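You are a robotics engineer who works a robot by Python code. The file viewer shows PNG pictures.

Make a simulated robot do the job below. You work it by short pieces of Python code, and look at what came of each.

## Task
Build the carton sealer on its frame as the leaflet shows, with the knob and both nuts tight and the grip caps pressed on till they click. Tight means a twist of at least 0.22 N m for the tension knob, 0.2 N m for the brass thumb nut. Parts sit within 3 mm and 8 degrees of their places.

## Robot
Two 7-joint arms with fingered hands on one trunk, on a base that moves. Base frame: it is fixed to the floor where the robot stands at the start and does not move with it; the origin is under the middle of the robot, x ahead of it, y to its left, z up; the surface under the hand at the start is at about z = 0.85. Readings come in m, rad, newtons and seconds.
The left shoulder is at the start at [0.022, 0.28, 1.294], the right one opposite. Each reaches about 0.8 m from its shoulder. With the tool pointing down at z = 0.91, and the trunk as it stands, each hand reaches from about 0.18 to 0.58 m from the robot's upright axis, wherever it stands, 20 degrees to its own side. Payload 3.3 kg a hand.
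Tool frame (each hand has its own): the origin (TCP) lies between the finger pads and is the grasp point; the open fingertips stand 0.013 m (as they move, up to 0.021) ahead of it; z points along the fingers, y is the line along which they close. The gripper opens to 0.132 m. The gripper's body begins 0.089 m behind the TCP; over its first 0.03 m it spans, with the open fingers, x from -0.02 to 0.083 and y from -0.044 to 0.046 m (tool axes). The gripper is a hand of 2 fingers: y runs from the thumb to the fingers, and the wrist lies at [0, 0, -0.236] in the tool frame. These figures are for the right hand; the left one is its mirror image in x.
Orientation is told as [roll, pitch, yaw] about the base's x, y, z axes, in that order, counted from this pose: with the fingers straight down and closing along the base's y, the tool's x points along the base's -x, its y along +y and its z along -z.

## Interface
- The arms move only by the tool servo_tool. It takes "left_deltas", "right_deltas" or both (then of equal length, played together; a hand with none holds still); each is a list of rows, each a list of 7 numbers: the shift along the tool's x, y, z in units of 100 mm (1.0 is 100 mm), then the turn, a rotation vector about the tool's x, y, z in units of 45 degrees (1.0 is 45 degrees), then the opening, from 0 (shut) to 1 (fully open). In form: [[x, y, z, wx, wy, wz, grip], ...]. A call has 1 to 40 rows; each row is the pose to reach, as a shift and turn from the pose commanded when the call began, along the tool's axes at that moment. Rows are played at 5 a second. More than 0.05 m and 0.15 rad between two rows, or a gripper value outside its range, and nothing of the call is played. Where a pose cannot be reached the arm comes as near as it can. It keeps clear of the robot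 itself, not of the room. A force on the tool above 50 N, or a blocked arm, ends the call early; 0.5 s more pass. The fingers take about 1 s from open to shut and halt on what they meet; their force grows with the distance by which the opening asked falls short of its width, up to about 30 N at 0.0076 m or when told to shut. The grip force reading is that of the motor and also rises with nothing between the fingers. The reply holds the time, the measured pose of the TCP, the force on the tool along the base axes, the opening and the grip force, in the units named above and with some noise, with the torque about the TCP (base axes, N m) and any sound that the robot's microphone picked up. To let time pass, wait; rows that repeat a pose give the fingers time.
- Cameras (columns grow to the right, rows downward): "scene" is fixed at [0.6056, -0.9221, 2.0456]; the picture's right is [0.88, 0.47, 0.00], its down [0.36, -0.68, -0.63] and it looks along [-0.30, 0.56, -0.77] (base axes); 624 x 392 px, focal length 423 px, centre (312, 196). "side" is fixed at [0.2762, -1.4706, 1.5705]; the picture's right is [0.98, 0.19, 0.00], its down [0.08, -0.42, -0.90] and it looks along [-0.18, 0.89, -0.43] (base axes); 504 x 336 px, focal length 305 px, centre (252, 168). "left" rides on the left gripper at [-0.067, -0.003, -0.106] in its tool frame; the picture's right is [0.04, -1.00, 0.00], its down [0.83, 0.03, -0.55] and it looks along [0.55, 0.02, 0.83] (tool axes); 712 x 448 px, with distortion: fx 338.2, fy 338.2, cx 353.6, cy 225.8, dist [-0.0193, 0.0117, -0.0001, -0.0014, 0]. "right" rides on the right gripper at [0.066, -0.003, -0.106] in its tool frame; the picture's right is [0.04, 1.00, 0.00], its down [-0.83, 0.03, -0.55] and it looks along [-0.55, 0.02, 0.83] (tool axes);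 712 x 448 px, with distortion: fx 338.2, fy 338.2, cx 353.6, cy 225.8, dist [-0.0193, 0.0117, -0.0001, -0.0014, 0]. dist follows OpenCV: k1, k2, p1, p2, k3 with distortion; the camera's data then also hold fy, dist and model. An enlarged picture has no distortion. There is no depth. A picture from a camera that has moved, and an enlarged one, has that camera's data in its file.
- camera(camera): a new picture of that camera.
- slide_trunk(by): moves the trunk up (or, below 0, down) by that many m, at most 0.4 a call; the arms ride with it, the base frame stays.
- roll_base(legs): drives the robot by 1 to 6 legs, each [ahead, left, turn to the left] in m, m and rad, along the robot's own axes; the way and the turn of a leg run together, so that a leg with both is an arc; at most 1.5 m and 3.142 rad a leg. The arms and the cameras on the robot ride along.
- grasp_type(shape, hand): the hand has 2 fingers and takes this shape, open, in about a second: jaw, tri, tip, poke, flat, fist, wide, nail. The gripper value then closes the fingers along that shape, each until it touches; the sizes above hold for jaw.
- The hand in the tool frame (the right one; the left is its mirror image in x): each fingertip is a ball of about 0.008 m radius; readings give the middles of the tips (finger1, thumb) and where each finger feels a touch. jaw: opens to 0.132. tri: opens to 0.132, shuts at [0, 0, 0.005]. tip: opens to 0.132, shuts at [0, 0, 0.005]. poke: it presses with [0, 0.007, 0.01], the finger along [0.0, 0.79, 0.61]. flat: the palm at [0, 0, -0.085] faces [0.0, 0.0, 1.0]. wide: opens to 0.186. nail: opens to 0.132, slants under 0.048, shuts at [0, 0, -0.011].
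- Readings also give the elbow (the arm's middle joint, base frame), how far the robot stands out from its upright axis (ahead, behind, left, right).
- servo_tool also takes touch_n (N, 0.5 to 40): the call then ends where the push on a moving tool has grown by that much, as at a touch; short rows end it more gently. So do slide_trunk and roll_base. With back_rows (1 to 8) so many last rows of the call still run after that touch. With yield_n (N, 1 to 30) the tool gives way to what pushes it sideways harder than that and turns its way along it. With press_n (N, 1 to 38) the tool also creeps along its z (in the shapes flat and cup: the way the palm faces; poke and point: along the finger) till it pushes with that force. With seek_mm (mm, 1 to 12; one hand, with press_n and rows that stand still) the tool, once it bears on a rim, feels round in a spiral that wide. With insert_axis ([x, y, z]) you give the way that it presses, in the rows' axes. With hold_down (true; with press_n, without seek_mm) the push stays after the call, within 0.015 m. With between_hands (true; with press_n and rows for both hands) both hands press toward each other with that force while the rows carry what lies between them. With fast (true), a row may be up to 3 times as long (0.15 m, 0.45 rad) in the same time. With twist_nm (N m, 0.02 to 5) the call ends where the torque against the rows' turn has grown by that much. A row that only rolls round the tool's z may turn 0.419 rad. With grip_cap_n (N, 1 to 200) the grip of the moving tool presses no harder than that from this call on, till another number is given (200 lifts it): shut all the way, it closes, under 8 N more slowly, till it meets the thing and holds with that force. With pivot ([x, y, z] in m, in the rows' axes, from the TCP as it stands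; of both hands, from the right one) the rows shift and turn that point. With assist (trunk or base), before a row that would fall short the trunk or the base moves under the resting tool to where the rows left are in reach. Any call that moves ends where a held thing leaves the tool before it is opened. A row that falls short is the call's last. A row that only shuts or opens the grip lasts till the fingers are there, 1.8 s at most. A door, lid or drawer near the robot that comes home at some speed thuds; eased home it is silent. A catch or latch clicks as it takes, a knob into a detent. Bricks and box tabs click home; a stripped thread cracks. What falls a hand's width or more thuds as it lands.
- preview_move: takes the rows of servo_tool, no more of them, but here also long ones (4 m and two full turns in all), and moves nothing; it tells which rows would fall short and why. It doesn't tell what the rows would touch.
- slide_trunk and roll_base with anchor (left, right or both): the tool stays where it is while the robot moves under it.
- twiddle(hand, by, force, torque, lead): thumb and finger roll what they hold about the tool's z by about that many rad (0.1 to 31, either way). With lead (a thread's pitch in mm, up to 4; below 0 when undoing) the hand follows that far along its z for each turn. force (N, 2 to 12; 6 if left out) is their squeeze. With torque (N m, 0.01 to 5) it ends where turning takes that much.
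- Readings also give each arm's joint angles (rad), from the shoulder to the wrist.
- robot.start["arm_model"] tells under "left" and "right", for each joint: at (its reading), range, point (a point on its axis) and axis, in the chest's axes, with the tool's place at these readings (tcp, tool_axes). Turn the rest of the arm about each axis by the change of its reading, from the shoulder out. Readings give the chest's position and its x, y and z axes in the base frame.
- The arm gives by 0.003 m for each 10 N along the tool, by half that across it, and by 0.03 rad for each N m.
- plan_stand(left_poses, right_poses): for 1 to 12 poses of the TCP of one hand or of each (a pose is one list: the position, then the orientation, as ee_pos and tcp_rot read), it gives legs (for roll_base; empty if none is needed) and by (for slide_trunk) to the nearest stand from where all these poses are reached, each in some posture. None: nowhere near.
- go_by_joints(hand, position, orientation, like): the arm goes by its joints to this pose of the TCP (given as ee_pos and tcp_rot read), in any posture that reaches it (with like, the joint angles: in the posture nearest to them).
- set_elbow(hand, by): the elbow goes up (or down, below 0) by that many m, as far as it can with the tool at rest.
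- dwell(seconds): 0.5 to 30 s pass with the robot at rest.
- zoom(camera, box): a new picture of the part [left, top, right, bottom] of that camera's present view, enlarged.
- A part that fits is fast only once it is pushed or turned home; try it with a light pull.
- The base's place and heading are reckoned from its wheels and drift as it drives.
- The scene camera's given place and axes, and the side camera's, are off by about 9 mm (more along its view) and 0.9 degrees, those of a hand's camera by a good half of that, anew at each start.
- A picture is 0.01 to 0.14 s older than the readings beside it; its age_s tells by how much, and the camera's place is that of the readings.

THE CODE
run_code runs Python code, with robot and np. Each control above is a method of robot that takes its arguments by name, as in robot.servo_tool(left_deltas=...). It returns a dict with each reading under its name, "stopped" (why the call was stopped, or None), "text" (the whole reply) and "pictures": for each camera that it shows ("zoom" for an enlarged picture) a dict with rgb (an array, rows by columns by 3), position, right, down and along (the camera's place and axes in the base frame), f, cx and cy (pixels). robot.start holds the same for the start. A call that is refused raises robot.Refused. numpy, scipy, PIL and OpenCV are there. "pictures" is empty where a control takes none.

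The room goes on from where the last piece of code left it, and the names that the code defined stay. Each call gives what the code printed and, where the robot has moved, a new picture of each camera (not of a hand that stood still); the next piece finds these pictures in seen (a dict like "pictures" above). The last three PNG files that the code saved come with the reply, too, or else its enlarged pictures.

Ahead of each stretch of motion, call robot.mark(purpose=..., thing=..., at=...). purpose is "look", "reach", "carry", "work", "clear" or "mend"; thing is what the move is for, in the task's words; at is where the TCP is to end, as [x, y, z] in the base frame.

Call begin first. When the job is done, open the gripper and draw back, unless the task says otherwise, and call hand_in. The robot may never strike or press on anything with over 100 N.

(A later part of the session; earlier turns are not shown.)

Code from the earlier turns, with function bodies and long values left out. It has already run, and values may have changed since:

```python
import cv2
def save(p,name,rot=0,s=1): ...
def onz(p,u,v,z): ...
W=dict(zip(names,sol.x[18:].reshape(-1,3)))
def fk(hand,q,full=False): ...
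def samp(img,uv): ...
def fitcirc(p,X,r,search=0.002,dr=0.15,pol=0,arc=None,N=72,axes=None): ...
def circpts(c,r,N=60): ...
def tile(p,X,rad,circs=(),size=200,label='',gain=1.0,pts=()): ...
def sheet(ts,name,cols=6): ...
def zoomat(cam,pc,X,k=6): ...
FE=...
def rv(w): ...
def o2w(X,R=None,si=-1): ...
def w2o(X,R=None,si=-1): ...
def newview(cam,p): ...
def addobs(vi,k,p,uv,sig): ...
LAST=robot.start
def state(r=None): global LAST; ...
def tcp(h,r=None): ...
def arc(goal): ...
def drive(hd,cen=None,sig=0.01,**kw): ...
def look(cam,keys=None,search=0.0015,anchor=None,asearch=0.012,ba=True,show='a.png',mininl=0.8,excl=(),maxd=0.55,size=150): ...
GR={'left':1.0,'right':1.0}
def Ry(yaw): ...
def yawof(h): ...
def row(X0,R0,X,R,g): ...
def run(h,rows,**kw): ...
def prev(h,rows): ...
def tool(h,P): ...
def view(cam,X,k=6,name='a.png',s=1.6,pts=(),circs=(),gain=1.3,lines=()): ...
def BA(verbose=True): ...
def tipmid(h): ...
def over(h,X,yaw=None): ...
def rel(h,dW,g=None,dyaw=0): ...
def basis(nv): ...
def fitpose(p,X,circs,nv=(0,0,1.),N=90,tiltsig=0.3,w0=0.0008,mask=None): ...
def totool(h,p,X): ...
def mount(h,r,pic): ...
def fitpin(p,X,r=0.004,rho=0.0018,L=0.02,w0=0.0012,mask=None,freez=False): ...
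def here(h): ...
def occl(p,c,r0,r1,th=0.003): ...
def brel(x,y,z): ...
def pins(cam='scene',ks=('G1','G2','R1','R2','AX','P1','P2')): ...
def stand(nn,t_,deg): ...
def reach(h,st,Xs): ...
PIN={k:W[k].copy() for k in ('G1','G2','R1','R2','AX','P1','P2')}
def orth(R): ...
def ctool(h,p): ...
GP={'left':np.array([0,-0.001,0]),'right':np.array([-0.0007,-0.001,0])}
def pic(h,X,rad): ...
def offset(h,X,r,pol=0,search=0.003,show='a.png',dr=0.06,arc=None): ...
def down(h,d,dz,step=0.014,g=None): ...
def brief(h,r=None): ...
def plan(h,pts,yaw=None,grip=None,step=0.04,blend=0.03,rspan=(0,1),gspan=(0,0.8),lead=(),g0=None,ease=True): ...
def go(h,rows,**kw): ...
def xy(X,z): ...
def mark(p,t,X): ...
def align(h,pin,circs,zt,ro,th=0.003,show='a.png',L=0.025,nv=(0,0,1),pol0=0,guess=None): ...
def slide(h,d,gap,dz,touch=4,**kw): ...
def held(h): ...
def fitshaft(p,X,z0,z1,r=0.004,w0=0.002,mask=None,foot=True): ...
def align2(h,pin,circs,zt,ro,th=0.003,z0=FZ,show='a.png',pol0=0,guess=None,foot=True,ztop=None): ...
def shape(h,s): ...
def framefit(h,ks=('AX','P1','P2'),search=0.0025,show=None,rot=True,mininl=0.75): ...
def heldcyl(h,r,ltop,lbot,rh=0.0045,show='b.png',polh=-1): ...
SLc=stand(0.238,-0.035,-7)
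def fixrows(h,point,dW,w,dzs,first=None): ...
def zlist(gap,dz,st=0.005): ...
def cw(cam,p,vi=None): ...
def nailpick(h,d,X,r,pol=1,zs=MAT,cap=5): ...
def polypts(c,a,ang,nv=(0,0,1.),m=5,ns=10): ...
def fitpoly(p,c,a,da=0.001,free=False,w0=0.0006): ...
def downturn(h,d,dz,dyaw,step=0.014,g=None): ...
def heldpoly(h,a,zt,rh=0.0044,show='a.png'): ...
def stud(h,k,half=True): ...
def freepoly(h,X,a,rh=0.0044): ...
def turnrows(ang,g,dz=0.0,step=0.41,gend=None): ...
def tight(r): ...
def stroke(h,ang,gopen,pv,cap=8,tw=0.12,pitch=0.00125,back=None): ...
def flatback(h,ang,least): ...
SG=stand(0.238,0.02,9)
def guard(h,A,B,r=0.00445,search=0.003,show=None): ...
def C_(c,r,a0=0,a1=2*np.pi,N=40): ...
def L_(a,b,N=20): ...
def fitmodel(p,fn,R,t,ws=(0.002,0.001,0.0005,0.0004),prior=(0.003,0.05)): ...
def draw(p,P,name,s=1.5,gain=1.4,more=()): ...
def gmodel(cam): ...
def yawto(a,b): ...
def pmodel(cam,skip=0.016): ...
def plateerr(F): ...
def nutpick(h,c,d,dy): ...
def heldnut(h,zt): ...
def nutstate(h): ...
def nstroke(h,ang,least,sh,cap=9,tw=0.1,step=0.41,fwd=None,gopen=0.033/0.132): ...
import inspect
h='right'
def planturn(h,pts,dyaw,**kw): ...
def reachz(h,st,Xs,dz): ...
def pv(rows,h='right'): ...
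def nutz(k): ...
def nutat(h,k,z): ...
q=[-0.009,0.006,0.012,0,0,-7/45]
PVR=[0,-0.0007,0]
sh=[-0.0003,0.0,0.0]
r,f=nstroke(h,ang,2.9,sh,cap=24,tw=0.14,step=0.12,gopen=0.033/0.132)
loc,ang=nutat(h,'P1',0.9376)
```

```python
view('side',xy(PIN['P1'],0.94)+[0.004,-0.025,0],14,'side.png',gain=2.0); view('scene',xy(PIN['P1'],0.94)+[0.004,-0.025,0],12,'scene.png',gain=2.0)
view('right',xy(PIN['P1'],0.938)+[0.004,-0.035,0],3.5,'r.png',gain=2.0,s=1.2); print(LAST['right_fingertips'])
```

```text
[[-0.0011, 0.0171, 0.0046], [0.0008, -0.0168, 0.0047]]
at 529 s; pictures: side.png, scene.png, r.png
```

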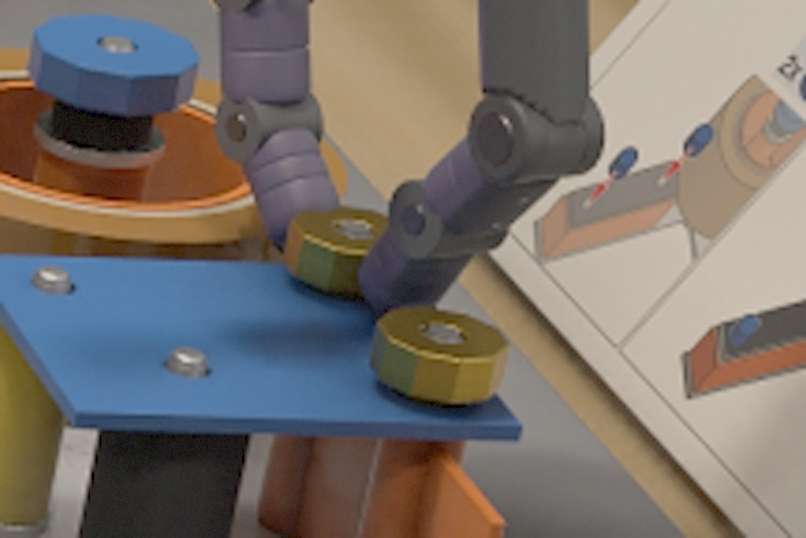

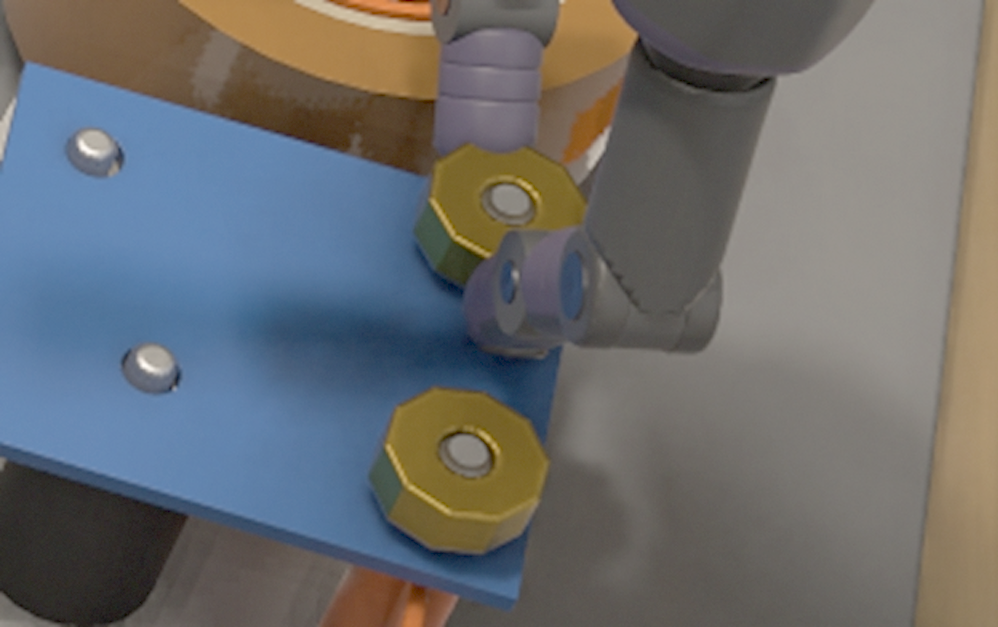

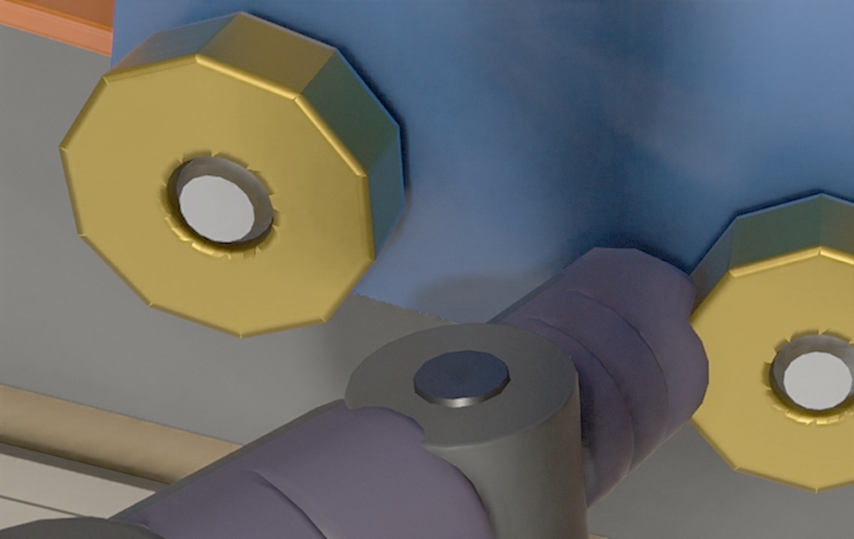

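```python
r=run(h,turnrows(1.15,0.0,step=0.05),twist_nm=0.2,pivot=PVR,grip_cap_n=30)
print([l for l in r['text'].split('\n') if 'sound' in l or 'hear' in l or 'crack' in l])
loc,ang=nutat(h,'P1',0.9376)
```

```text
t=533.0 right W[ 0.6973 -0.0156  0.9374] rpy[-0.6  0.   6.8] F[-1.8, -2.4, -0.6] T[-0.02, 0.02, 0.24] w=0.0191 gf=30.2 stop=stopped in row 8 (right hand): the torque grew by the amount asked; the commanded pose is now the measured one {'right_touch': [[-0.0014, 0.0135, 0.0043], [0.0009, -0.0122, 0.0039]]}
[]
nut [ 0.6961 -0.016   0.9376] in tool [-1.1  0.2  0.4] ang 29.4 ap 12.11 0.77
at 533 s; pictures: scene, right, side, 1307_zoom.png
```

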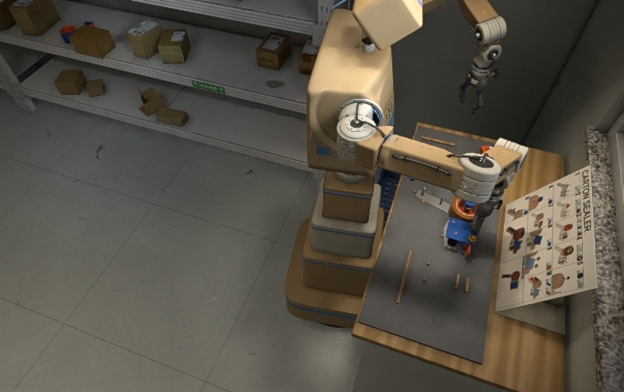

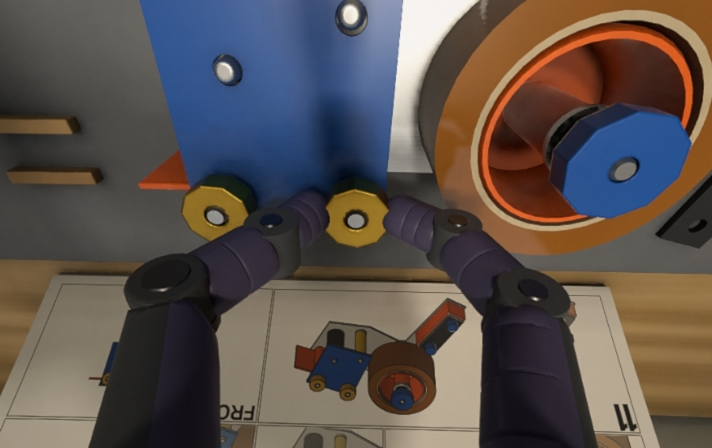

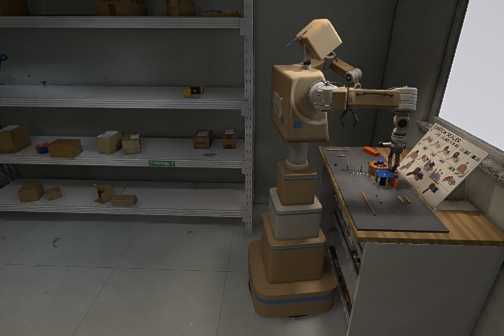

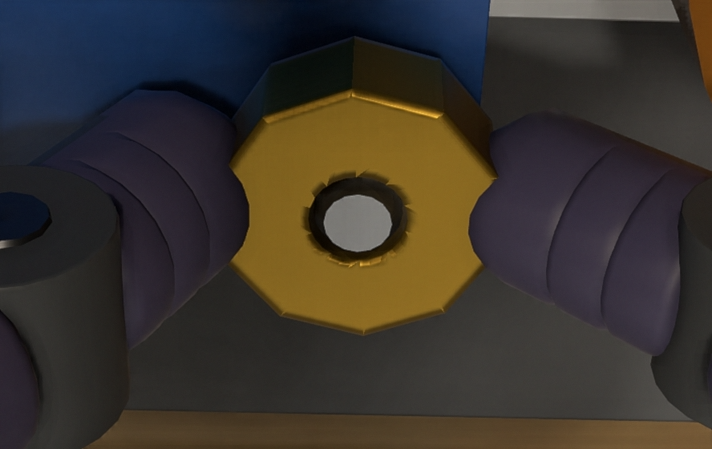

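```python
view('side',xy(PIN['P1'],0.94)+[0.004,-0.025,0],14,'side.png',gain=2.0); view('scene',xy(PIN['P1'],0.94)+[0.004,-0.025,0],12,'scene.png',gain=2.0)
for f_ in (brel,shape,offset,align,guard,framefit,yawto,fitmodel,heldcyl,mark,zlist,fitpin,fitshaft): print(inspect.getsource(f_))
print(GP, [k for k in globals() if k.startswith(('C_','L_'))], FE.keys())
```

```text
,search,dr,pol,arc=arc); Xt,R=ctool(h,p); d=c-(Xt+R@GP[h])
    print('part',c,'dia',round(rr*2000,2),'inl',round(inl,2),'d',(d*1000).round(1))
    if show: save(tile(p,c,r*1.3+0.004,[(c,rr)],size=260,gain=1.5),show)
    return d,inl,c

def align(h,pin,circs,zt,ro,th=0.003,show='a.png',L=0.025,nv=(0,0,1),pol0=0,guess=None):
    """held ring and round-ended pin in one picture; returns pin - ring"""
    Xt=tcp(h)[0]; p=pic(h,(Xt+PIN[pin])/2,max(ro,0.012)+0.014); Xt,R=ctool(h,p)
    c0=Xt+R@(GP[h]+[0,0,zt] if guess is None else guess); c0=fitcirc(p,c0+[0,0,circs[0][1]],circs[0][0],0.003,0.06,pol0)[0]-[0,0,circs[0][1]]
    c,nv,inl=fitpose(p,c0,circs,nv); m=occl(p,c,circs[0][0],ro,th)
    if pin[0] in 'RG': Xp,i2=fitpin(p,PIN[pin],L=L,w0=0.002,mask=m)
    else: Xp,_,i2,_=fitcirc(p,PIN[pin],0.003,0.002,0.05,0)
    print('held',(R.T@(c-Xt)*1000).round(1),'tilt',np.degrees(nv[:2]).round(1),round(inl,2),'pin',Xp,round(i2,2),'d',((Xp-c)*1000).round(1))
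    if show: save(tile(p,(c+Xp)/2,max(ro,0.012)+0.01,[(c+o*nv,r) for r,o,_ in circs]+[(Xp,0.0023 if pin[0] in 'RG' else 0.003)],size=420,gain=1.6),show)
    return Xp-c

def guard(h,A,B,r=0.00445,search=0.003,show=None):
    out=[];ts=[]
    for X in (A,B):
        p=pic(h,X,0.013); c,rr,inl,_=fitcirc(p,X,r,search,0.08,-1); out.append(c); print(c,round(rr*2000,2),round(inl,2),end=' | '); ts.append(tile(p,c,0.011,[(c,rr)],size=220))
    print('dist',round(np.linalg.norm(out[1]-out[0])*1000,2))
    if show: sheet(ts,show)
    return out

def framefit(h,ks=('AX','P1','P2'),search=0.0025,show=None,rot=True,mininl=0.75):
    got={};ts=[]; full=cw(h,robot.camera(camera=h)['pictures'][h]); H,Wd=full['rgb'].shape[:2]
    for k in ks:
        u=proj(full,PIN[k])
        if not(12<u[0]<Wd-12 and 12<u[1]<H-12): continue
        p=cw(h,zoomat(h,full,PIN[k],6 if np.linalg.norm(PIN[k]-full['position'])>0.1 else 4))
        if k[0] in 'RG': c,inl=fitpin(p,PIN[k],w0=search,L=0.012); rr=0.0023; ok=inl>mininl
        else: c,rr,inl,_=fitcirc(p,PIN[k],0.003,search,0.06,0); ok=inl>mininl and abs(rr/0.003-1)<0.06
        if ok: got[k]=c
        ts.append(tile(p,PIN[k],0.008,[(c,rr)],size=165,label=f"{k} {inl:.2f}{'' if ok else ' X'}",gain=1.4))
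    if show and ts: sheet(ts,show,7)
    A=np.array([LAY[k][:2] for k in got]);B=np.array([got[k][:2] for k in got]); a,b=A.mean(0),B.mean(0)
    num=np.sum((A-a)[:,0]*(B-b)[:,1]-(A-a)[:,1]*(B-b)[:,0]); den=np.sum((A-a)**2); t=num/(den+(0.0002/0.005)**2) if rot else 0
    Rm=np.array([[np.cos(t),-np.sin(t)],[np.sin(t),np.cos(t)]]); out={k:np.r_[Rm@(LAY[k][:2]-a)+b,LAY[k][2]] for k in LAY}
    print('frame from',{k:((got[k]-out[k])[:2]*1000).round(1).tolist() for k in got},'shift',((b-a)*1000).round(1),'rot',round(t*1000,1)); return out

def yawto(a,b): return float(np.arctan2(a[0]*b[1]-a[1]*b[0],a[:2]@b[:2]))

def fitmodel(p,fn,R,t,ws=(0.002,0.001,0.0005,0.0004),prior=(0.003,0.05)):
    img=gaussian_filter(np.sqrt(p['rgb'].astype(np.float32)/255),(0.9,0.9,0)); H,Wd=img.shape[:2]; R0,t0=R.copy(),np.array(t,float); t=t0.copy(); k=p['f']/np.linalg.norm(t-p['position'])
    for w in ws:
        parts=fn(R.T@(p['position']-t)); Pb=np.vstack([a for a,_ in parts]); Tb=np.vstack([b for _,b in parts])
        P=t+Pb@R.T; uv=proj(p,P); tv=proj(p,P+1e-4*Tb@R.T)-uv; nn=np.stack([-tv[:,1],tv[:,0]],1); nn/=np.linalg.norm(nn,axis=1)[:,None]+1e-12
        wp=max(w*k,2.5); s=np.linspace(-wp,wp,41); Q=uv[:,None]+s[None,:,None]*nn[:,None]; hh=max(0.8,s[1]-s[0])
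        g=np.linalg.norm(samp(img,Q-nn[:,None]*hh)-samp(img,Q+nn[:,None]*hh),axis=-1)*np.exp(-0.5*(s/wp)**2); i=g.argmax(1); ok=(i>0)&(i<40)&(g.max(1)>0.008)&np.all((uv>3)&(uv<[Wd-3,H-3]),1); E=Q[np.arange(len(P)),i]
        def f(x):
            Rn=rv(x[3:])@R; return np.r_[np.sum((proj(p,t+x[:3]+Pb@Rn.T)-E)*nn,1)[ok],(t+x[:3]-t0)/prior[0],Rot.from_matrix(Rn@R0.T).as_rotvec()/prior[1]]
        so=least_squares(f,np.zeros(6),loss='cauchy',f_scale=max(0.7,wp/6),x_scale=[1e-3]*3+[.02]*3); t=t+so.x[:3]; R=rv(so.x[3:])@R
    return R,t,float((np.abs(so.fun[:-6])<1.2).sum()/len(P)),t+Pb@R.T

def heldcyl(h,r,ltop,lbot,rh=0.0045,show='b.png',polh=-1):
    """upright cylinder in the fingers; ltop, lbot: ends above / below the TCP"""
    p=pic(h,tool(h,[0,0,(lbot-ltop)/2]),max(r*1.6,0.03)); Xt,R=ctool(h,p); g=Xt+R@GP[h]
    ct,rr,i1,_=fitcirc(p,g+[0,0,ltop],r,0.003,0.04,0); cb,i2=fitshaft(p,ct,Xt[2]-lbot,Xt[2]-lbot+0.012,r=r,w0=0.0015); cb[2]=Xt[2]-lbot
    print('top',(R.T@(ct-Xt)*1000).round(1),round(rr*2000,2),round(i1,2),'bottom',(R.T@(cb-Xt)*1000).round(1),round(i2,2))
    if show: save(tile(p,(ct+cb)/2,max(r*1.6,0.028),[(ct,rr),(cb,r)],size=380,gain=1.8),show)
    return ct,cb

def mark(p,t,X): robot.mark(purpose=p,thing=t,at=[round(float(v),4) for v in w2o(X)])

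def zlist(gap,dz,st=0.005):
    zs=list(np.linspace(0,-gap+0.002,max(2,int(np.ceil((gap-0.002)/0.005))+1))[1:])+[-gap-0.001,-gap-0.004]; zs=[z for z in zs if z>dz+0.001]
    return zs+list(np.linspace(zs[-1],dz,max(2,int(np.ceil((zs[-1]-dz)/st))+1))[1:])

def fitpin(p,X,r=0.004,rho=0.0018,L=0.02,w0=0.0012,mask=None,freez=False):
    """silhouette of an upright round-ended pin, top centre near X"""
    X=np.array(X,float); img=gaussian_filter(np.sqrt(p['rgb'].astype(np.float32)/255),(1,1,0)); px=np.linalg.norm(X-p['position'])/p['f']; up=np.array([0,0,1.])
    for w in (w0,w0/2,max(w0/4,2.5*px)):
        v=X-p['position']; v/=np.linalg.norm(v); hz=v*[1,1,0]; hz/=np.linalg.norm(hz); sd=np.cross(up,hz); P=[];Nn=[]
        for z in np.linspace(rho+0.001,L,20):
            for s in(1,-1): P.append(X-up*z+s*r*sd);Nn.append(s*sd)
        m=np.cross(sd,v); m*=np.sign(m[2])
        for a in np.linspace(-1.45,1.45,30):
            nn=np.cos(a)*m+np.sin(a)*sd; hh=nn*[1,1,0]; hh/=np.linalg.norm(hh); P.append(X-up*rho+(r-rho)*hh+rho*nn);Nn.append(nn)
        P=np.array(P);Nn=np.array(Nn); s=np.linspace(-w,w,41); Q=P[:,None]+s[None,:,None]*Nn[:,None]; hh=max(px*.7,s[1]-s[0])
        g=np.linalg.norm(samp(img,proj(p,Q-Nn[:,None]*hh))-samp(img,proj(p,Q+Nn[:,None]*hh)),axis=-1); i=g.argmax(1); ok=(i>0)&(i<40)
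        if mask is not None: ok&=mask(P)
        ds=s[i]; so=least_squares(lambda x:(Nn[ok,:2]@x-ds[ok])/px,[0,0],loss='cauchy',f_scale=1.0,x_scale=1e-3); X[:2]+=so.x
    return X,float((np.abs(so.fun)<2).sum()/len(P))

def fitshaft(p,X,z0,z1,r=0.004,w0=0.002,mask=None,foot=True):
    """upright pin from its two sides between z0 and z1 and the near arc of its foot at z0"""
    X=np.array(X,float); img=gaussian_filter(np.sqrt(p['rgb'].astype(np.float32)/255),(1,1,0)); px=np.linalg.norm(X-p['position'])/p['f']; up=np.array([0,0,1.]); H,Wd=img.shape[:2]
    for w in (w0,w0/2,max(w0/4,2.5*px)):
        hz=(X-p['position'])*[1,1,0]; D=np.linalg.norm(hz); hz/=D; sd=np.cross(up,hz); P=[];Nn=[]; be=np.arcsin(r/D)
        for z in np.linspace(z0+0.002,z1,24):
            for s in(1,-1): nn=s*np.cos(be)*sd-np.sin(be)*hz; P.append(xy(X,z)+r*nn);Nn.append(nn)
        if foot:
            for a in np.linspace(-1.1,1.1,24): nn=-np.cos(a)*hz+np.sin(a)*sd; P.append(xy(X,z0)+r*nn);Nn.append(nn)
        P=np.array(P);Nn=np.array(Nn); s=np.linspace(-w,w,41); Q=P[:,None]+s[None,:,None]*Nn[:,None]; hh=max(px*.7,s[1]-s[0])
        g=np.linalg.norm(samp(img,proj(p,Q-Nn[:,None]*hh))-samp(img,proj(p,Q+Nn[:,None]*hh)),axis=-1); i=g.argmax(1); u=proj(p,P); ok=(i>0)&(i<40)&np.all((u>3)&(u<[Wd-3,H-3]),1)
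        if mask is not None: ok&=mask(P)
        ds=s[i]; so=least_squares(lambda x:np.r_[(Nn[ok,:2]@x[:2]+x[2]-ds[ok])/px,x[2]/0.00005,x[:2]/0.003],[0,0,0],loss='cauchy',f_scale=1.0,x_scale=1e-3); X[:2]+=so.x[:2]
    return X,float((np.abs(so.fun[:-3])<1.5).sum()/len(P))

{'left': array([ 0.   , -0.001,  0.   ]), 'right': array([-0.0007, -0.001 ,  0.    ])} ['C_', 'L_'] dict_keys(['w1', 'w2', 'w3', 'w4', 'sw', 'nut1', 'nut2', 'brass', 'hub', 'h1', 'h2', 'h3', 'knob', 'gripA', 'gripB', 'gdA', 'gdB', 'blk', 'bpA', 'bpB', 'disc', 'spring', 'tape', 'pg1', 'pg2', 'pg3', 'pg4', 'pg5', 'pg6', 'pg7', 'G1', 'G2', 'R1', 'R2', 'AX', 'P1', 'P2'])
at 533 s; pictures: side.png, scene.png
```

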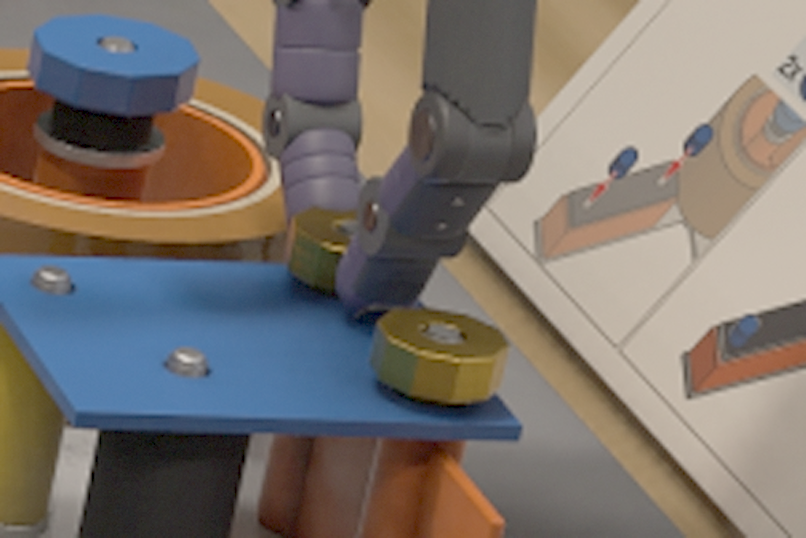

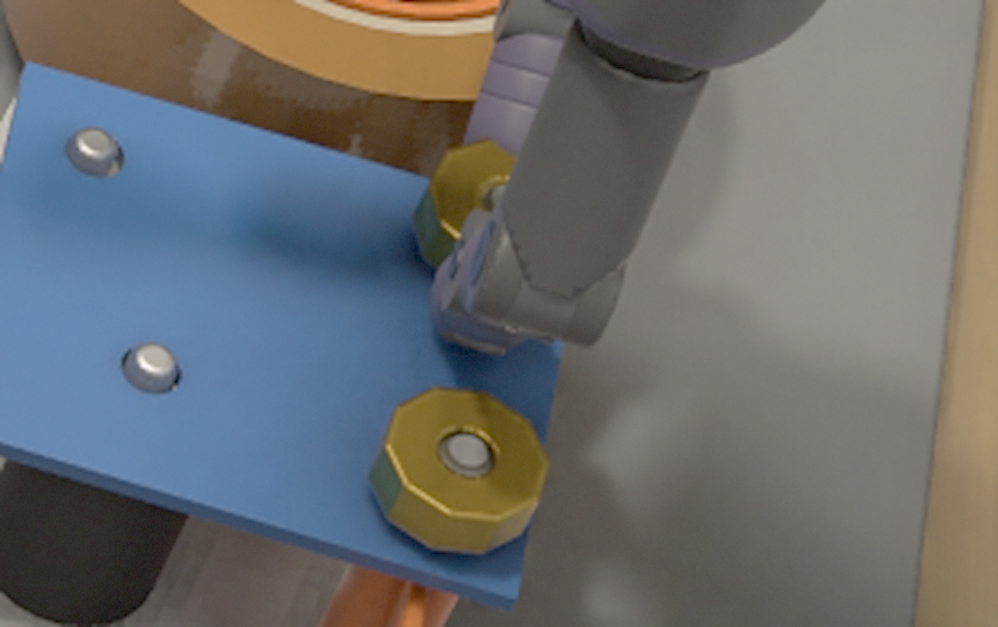

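```python
z=robot.zoom(camera='right',box=[250,270,640,448])['pictures']['zoom']['rgb']; save(np.ascontiguousarray(z[::-1,::-1]),'l.png')
z=robot.zoom(camera='scene',box=[495,165,610,320])['pictures']['zoom']['rgb']; save(cv2.resize(np.ascontiguousarray(np.rot90(z,1)),None,fx=2,fy=2,interpolation=cv2.INTER_CUBIC),'l2.png')
view('scene',[0.6,0.25,0.87],3.5,'c.png',s=1.8);
```

```text
at 533 s; pictures: l.png, l2.png, c.png
```

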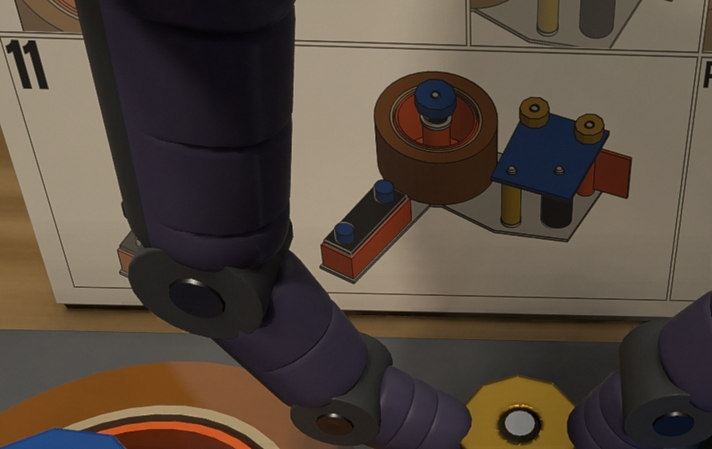

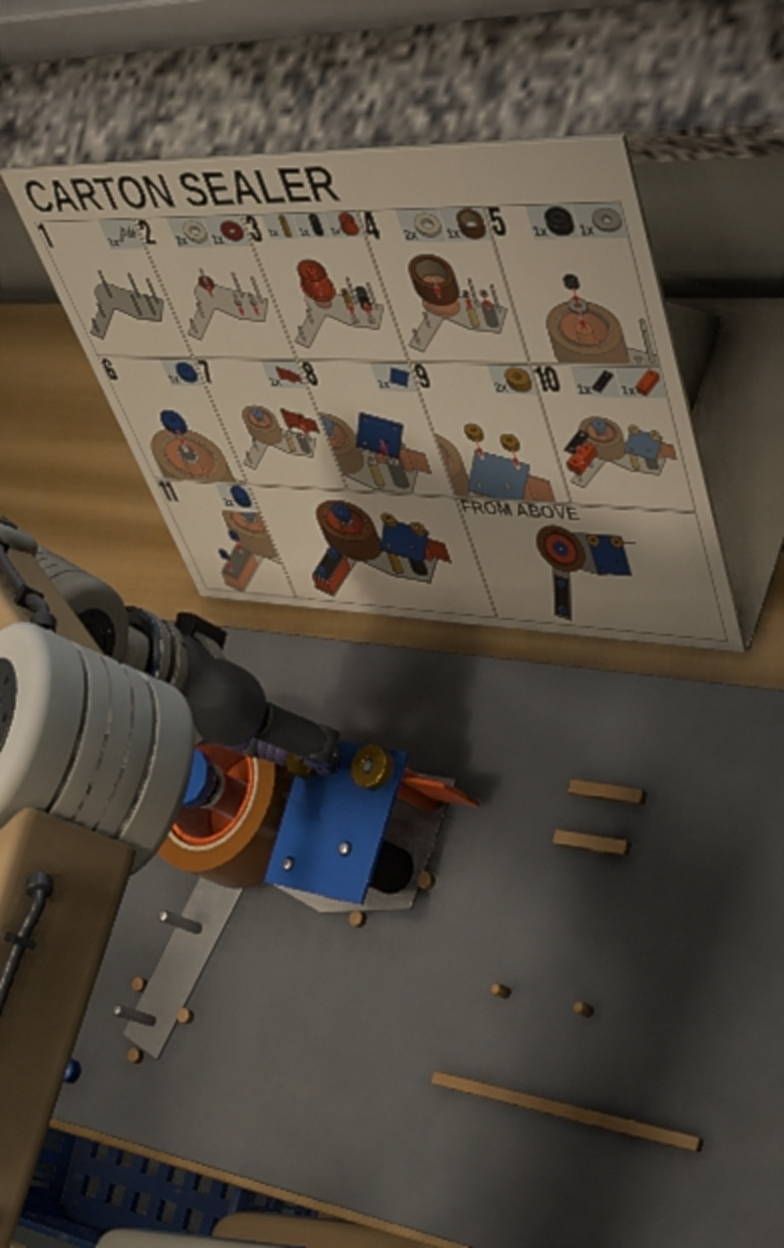

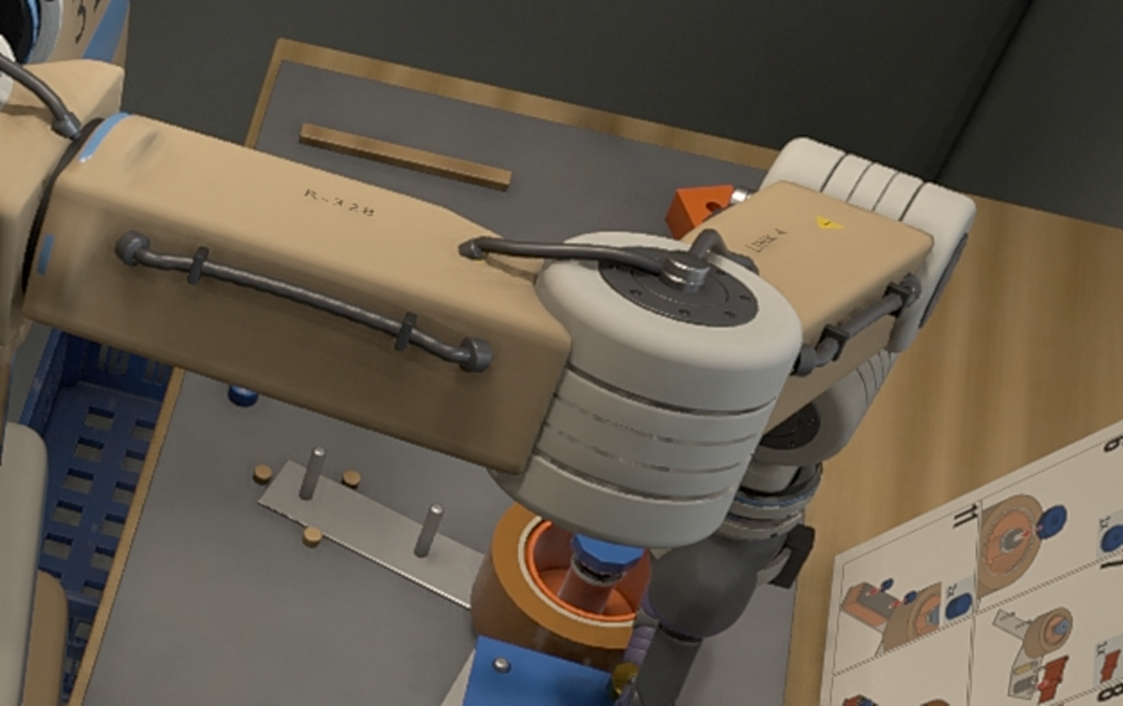

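```python
GM=(PIN['G1']+PIN['G2'])/2; BM=(W['gripA']+W['gripB'])/2; PM=(W['bpA']+W['bpB'])/2
Xs=[xy(BM,0.88),xy(BM,0.95),xy(PM,0.858),xy(W['cap1'],0.86),xy(W['cap1'],0.94),xy(W['cap2'],0.86),xy(W['cap2'],0.96),xy(PIN['G1'],0.9),xy(PIN['G1'],0.96),xy(PIN['G2'],0.9),xy(PIN['G2'],0.96),xy(GM,0.97)]
for st in (SG,SLc,stand(0.238,-0.035,-3),stand(0.238,-0.06,-7),stand(0.238,-0.06,-3),stand(0.238,-0.08,0),stand(0.238,-0.02,-9)):
    c_,s_=np.cos(st[2]),np.sin(st[2]); f_=lambda X:(np.array([[c_,s_],[-s_,c_]])@(X[:2]-st[:2])).round(3)
    print(st,reachz('left',st,Xs,0),f_(BM),f_(PIN['G1']),f_(PIN['G2']),f_(W['cap1']))
X0=tcp('right')[0]; PK=brel(0.36,-0.27,1.0); print(PK)
rows=plan('right',[xy(X0,1.0),PK],yaw=10,grip=0.05/0.132,g0=0.031/0.132,step=0.04,blend=0.05,gspan=(0.25,1),lead=(0,0.004,0.014)); print(len(rows),pv(rows))
```

```text
[0.2327 0.0539 0.3011] [0, 0, 32, 0, 0, 56, 36, 9, 8, 32, 29, 17] [0.506 0.165] [ 0.265 -0.056] [ 0.329 -0.084] [0.225 0.013]
[ 0.2406 -0.0005  0.0218] [0, 0, 0, 0, 0, 0, 0, 0, 0, 0, 0, 0] [0.435 0.353] [0.264 0.074] [0.333 0.064] [0.206 0.129]
[ 0.2406 -0.0005  0.0916] [0, 0, 0, 0, 0, 0, 0, 0, 0, 0, 0, 0] [0.458 0.322] [0.268 0.055] [0.337 0.041] [0.214 0.114]
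[ 0.2441 -0.0252  0.0218] [0, 0, 0, 0, 0, 0, 0, 0, 0, 0, 0, 0] [0.432 0.378] [0.261 0.098] [0.33  0.089] [0.203 0.154]
[ 0.2441 -0.0252  0.0916] [0, 0, 0, 0, 0, 0, 0, 0, 0, 0, 0, 0] [0.457 0.347] [0.267 0.08 ] [0.336 0.066] [0.213 0.139]
[ 0.247 -0.045  0.144] [0, 0, 0, 0, 0, 0, 0, 0, 0, 0, 0, 0] [0.474 0.342] [0.271 0.086] [0.338 0.068] [0.22  0.148]
[ 0.2384  0.0144 -0.0131] [0, 0, 0, 0, 0, 0, 0, 0, 0, 0, 0, 0] [0.424 0.353] [0.263 0.068] [0.333 0.061] [0.204 0.121]
[ 0.6539 -0.0911  1.    ]
6 ok
at 533 s; pictures: scene, side
```

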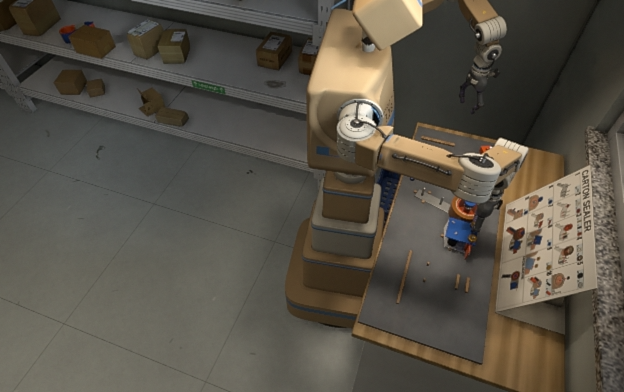

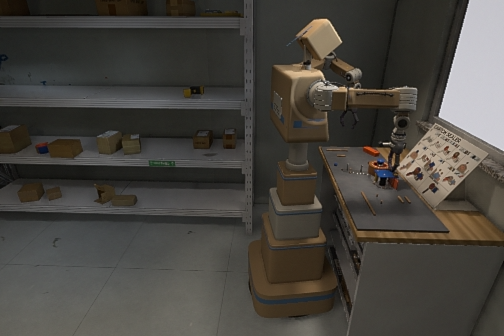

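```python
h='right'; PK=brel(0.31,-0.42,0.99); print(PK)
rows=plan(h,[xy(X0,1.0),PK],yaw=10,grip=0.05/0.132,g0=0.031/0.132,step=0.04,blend=0.05,gspan=(0.25,1),lead=(0,0.004,0.014)); print(len(rows),pv(rows))
mark('clear','brass thumb nut',PK)
go(h,rows,grip_cap_n=30)
mark('reach','grip block',xy(BM,0.88))
drive(SLc[2],SLc[:2],sig=0.005)
brief('left'); brief('right')
```

```text
[ 0.6509 -0.2491  0.99  ]
11 ok
t=536.9 right W[ 0.6484 -0.2499  0.9895] rpy[-0.   0.   9.5] F[-0.5, -0.7, 1.0] T[-0.01, 0.02, 0.0] w=0.0491 gf=0.0 stop=None {}
None [0.2454, -0.0059, 0.027] 538.7
t=538.7 left W[0.6353 0.2981 1.0003] rpy[ 0.   0.1 32.8] F[-0.5, -0.2, -0.3] T[0.02, -0.02, 0.02] w=0.0518 gf=0.0 stop=None {}
t=538.7 right W[ 0.5566 -0.4159  0.9886] rpy[ 0.1  0.  -7. ] F[0.2, -0.1, 0.7] T[0.02, -0.01, -0.02] w=0.0492 gf=0.0 stop=None {}
at 539 s; pictures: scene, right, left, side
```

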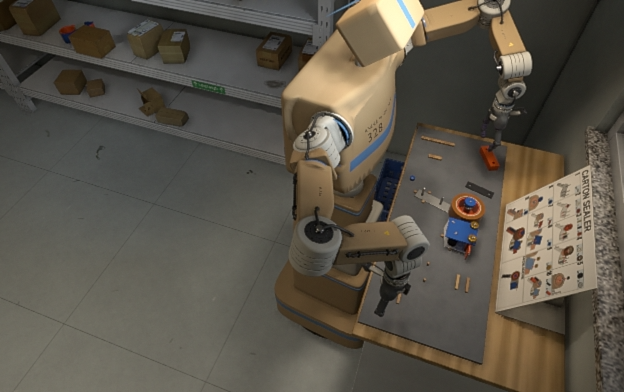

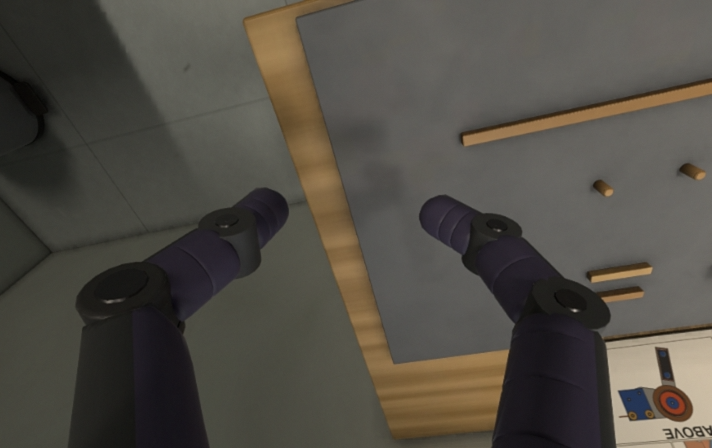

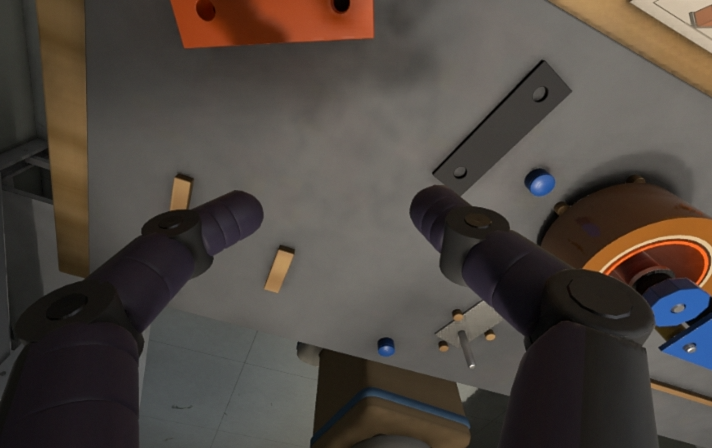

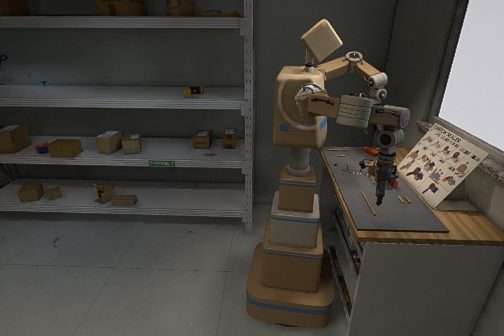

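```python
h='left'
look('left',anchor=['bpA','bpB'],asearch=0.008,show='a.png')
print(tcp('left')[0])
ts=[]
for k,rad in (('cap1',0.02),('cap2',0.02)):
    for cam in('left','scene','side'):
        p=view(cam,xy(W[k],0.87),6 if cam=='left' else 16,None); ts.append(tile(p,xy(W[k],0.87),rad,[],size=300,gain=1.8))
sheet(ts,'caps.png',3)
view('scene',xy(BM,0.88),10,'b.png',gain=1.6);
```

```text
anchor bpA [ 2.  -1.2  0. ] 9.6 0.93
anchor bpB [ 1.5 -1.4  0. ] 9.6 0.92
left view 34 ['bpA', 'bpB']
BA med 0.26 out [] drift [-4.5 -0.3  0.   0.  -0.  -1.8] view [-0.  -0.   0.8 -0.6  0.  -0.2]
[0.6331 0.2998 1.0003]
at 539 s; pictures: a.png, caps.png, b.png
```

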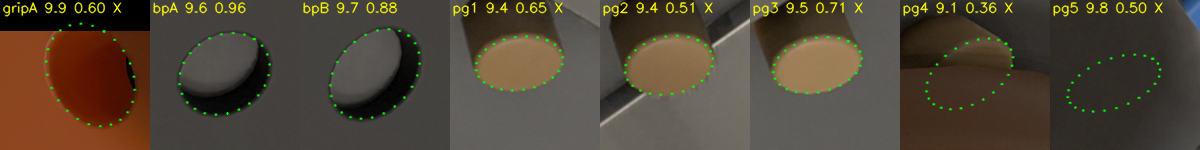

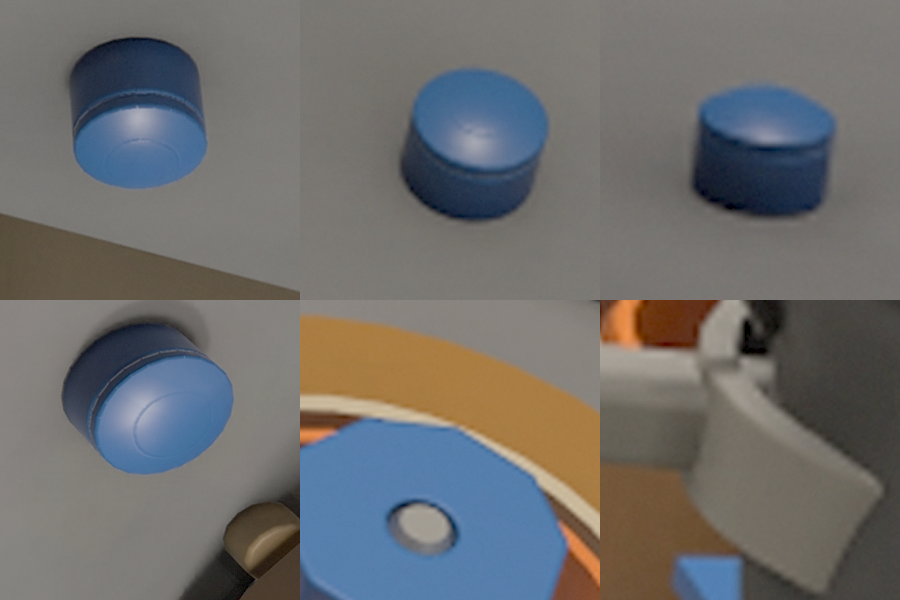

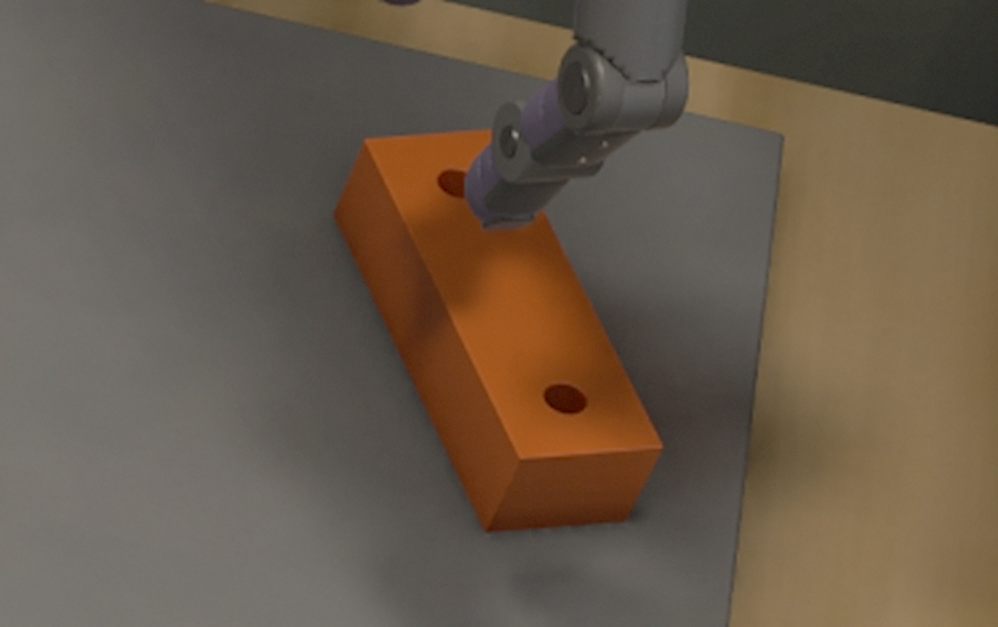

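```python
ab=W['gripB']-W['gripA']; YB=np.degrees(np.arctan2(ab[1],ab[0])); print(YB)
T=xy(BM,0.93)
rows=plan(h,[xy(BM,0.97),T],yaw=YB,grip=0.056/0.132,step=0.03,blend=0.04,rspan=(0,0.9)); print(len(rows),pv(rows,h))
mark('reach','grip block',xy(BM,0.885))
go(h,rows,grip_cap_n=30)
A,B=guard(h,W['gripA'],W['gripB'],r=0.00475,show='a.png')
```

```text
-55.85166071782372
14 ow 11, 12, 13, 14 (row 11: joint 3, 7 at its end (1 is at the shoulder); short by 0.004 m and 0.052 rad; another posture 
left hand would fall short: row 11, 12, 13, 14 (row 11: joint 3, 7 at its end (1 is at the shoulder); short by 0.004 m and 0.052 rad; another posture of the arm reaches the last pose; with assist the robot looks for a place from which the rows are in reach)
left fingertips at the last pose, as now bent (base frame): [[0.7, 0.384, 0.924], [0.645, 0.346, 0.925]]
Traceback (most recent call last):
  File "code149", line 5, in <module>
    go(h,rows,grip_cap_n=30)
    ~~^^^^^^^^^^^^^^^^^^^^^^
  File "code38", line 26, in go
    if 'every row' not in pr['text']: print(pr['text']); raise RuntimeError('out of reach')
                                                         ^^^^^^^^^^^^^^^^^^^^^^^^^^^^^^^^^^
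RuntimeError: out of reach
at 539 s; pictures: scene, side
```

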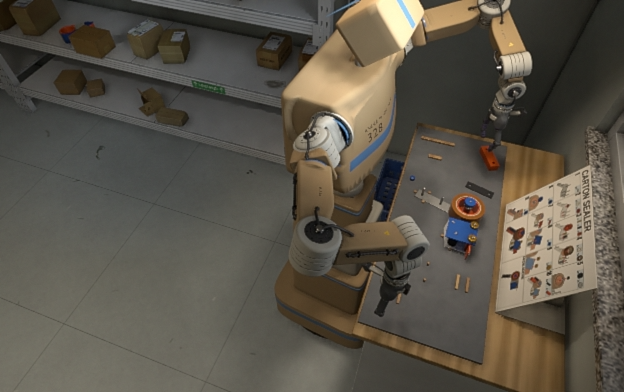

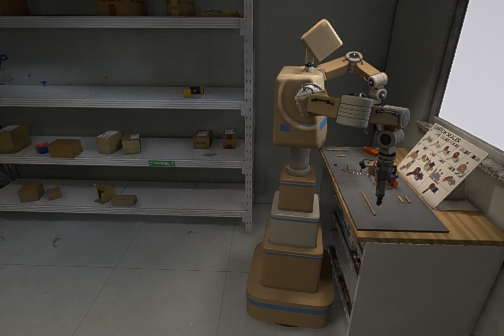

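```python
def chain(h,poses,g=None):
    """long preview rows through (position, yaw) poses; yaw unwrapped from the present one"""
    X0,R0=tcp(h); y0=yawof(h) if True else 0; rows=[]
    for X,yw in poses:
        rows.append([*map(float,R0.T@(np.array(X)-X0)/0.1),0,0,float(-(yw-y0)/45),GR[h] if g is None else g])
    t=robot.preview_move(**{h+'_deltas':rows})['text'].split('\n')[0]; return t[:330]
YB2=YB+180; gd=PIN['G2']-PIN['G1']; YG=np.degrees(np.arctan2(gd[1],gd[0])); print(YG)
for yg in (YG+180,YG):
    print(chain(h,[(xy(BM,0.93),YB2),(xy(BM,0.884),YB2),(xy(BM,0.94),YB2),(xy(GM,0.95)+[0,0.05,0],yg),(xy(GM,0.94),yg),(xy(GM,0.887),yg),(xy(GM,0.95),yg),(xy(PM,0.91),yg),(xy(PM,0.858),yg),(xy(PM,0.92),yg),(xy(GM,0.93),yg)]))
```

```text
-6.418509670102048
every row is in reach
every row is in reach
at 539 s; pictures: scene, side
```

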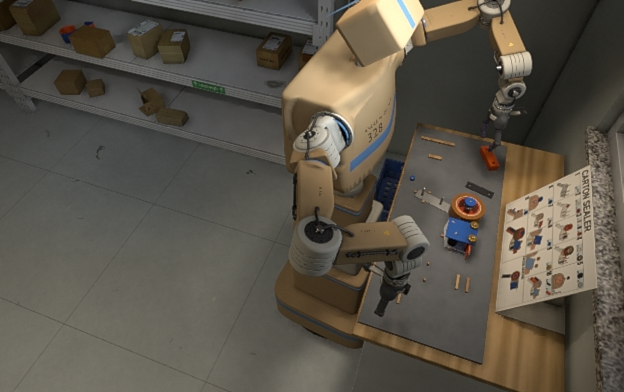

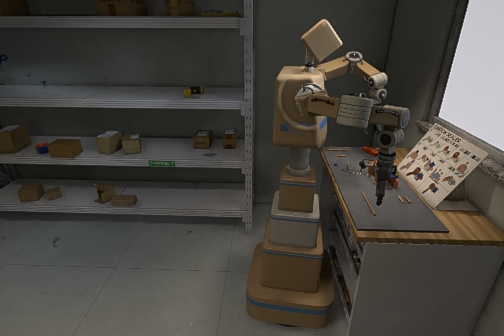

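```python
rows=plan(h,[xy(BM,0.97),xy(BM,0.925)],yaw=YB2,grip=0.056/0.132,step=0.03,blend=0.04,rspan=(0,0.9)); print(len(rows),pv(rows,h))
mark('reach','grip block',xy(BM,0.885))
go(h,rows,grip_cap_n=30)
A,B=guard(h,W['gripA'],W['gripB'],r=0.00475,show='a.png')
```

```text
14 ok
t=541.9 left W[0.6695 0.3644 0.9232] rpy[ -0.2   0.1 124.2] F[-0.6, 0.0, -0.3] T[0.02, 0.0, 0.02] w=0.0551 gf=0.1 stop=None {}
[0.6463 0.3908 0.8878] 10.11 0.65 | [0.6857 0.3325 0.8878] 10.01 0.69 | dist 70.36
at 542 s; pictures: scene, left, side, a.png
```

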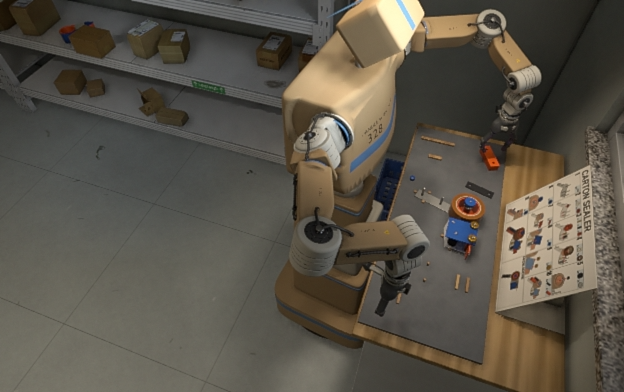

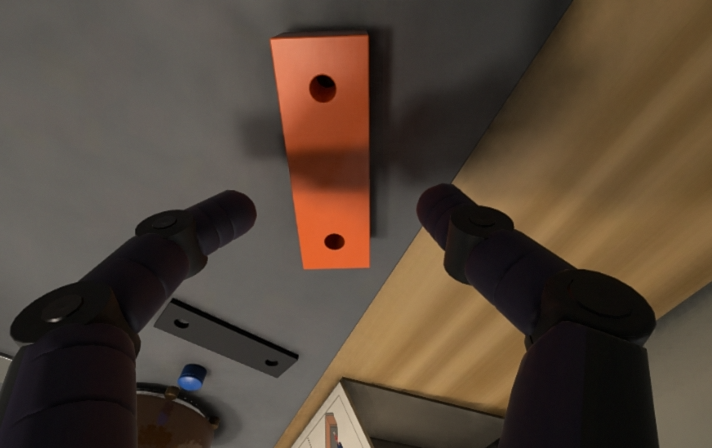

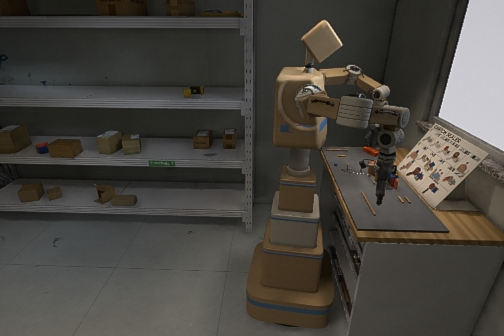

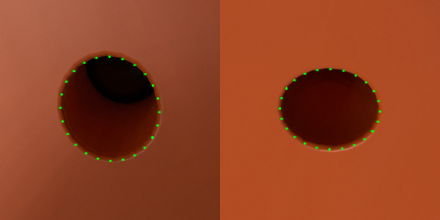

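```python
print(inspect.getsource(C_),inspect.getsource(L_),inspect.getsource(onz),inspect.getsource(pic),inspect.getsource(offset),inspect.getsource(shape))
full=cw(h,robot.camera(camera=h)['pictures'][h])
def axes2(A,B):
    u=(B-A)*[1,1,0]; u/=np.linalg.norm(u); return np.array([u,np.cross([0,0,1],u),[0,0,1]]).T
Rb=axes2(A,B); Mb=(A+B)/2
for uv in [(271.5,39),(368,35),(369,267.5),(304,269)]: print((Rb.T@(onz(full,*uv,0.8878)-Mb)*1000).round(1))
Rp=axes2(W['bpA'],W['bpB'])
for uv in [(154,325),(173,302),(298,358),(278,377)]: print('plate',(Rp.T@(onz(full,*uv,0.8671)-PM)*1000).round(1))
view(h,Mb,1.7,'b.png',s=1.3); view(h,PM,4,'p.png',s=1.3,gain=2);
```

```text
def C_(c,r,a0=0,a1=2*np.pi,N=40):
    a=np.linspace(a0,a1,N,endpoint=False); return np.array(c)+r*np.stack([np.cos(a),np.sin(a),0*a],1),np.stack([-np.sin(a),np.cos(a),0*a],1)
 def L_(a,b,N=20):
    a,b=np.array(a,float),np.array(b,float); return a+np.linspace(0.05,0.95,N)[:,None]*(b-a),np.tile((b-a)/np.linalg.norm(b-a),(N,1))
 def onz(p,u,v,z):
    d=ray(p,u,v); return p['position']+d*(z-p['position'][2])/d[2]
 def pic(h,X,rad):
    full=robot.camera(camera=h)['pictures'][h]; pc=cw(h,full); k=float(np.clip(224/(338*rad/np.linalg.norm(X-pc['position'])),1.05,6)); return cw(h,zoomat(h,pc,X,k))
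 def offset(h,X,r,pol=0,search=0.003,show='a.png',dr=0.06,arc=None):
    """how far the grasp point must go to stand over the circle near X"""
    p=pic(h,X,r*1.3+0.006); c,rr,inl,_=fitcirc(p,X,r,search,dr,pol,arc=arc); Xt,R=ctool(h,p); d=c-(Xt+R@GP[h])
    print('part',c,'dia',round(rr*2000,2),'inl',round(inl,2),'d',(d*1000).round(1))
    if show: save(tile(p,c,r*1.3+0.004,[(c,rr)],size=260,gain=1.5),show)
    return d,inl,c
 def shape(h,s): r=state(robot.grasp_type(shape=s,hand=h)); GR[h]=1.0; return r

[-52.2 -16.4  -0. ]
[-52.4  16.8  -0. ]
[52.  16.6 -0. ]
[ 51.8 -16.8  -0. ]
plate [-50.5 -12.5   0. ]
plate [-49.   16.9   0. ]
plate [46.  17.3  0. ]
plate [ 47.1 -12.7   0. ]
at 542 s; pictures: b.png, p.png
```

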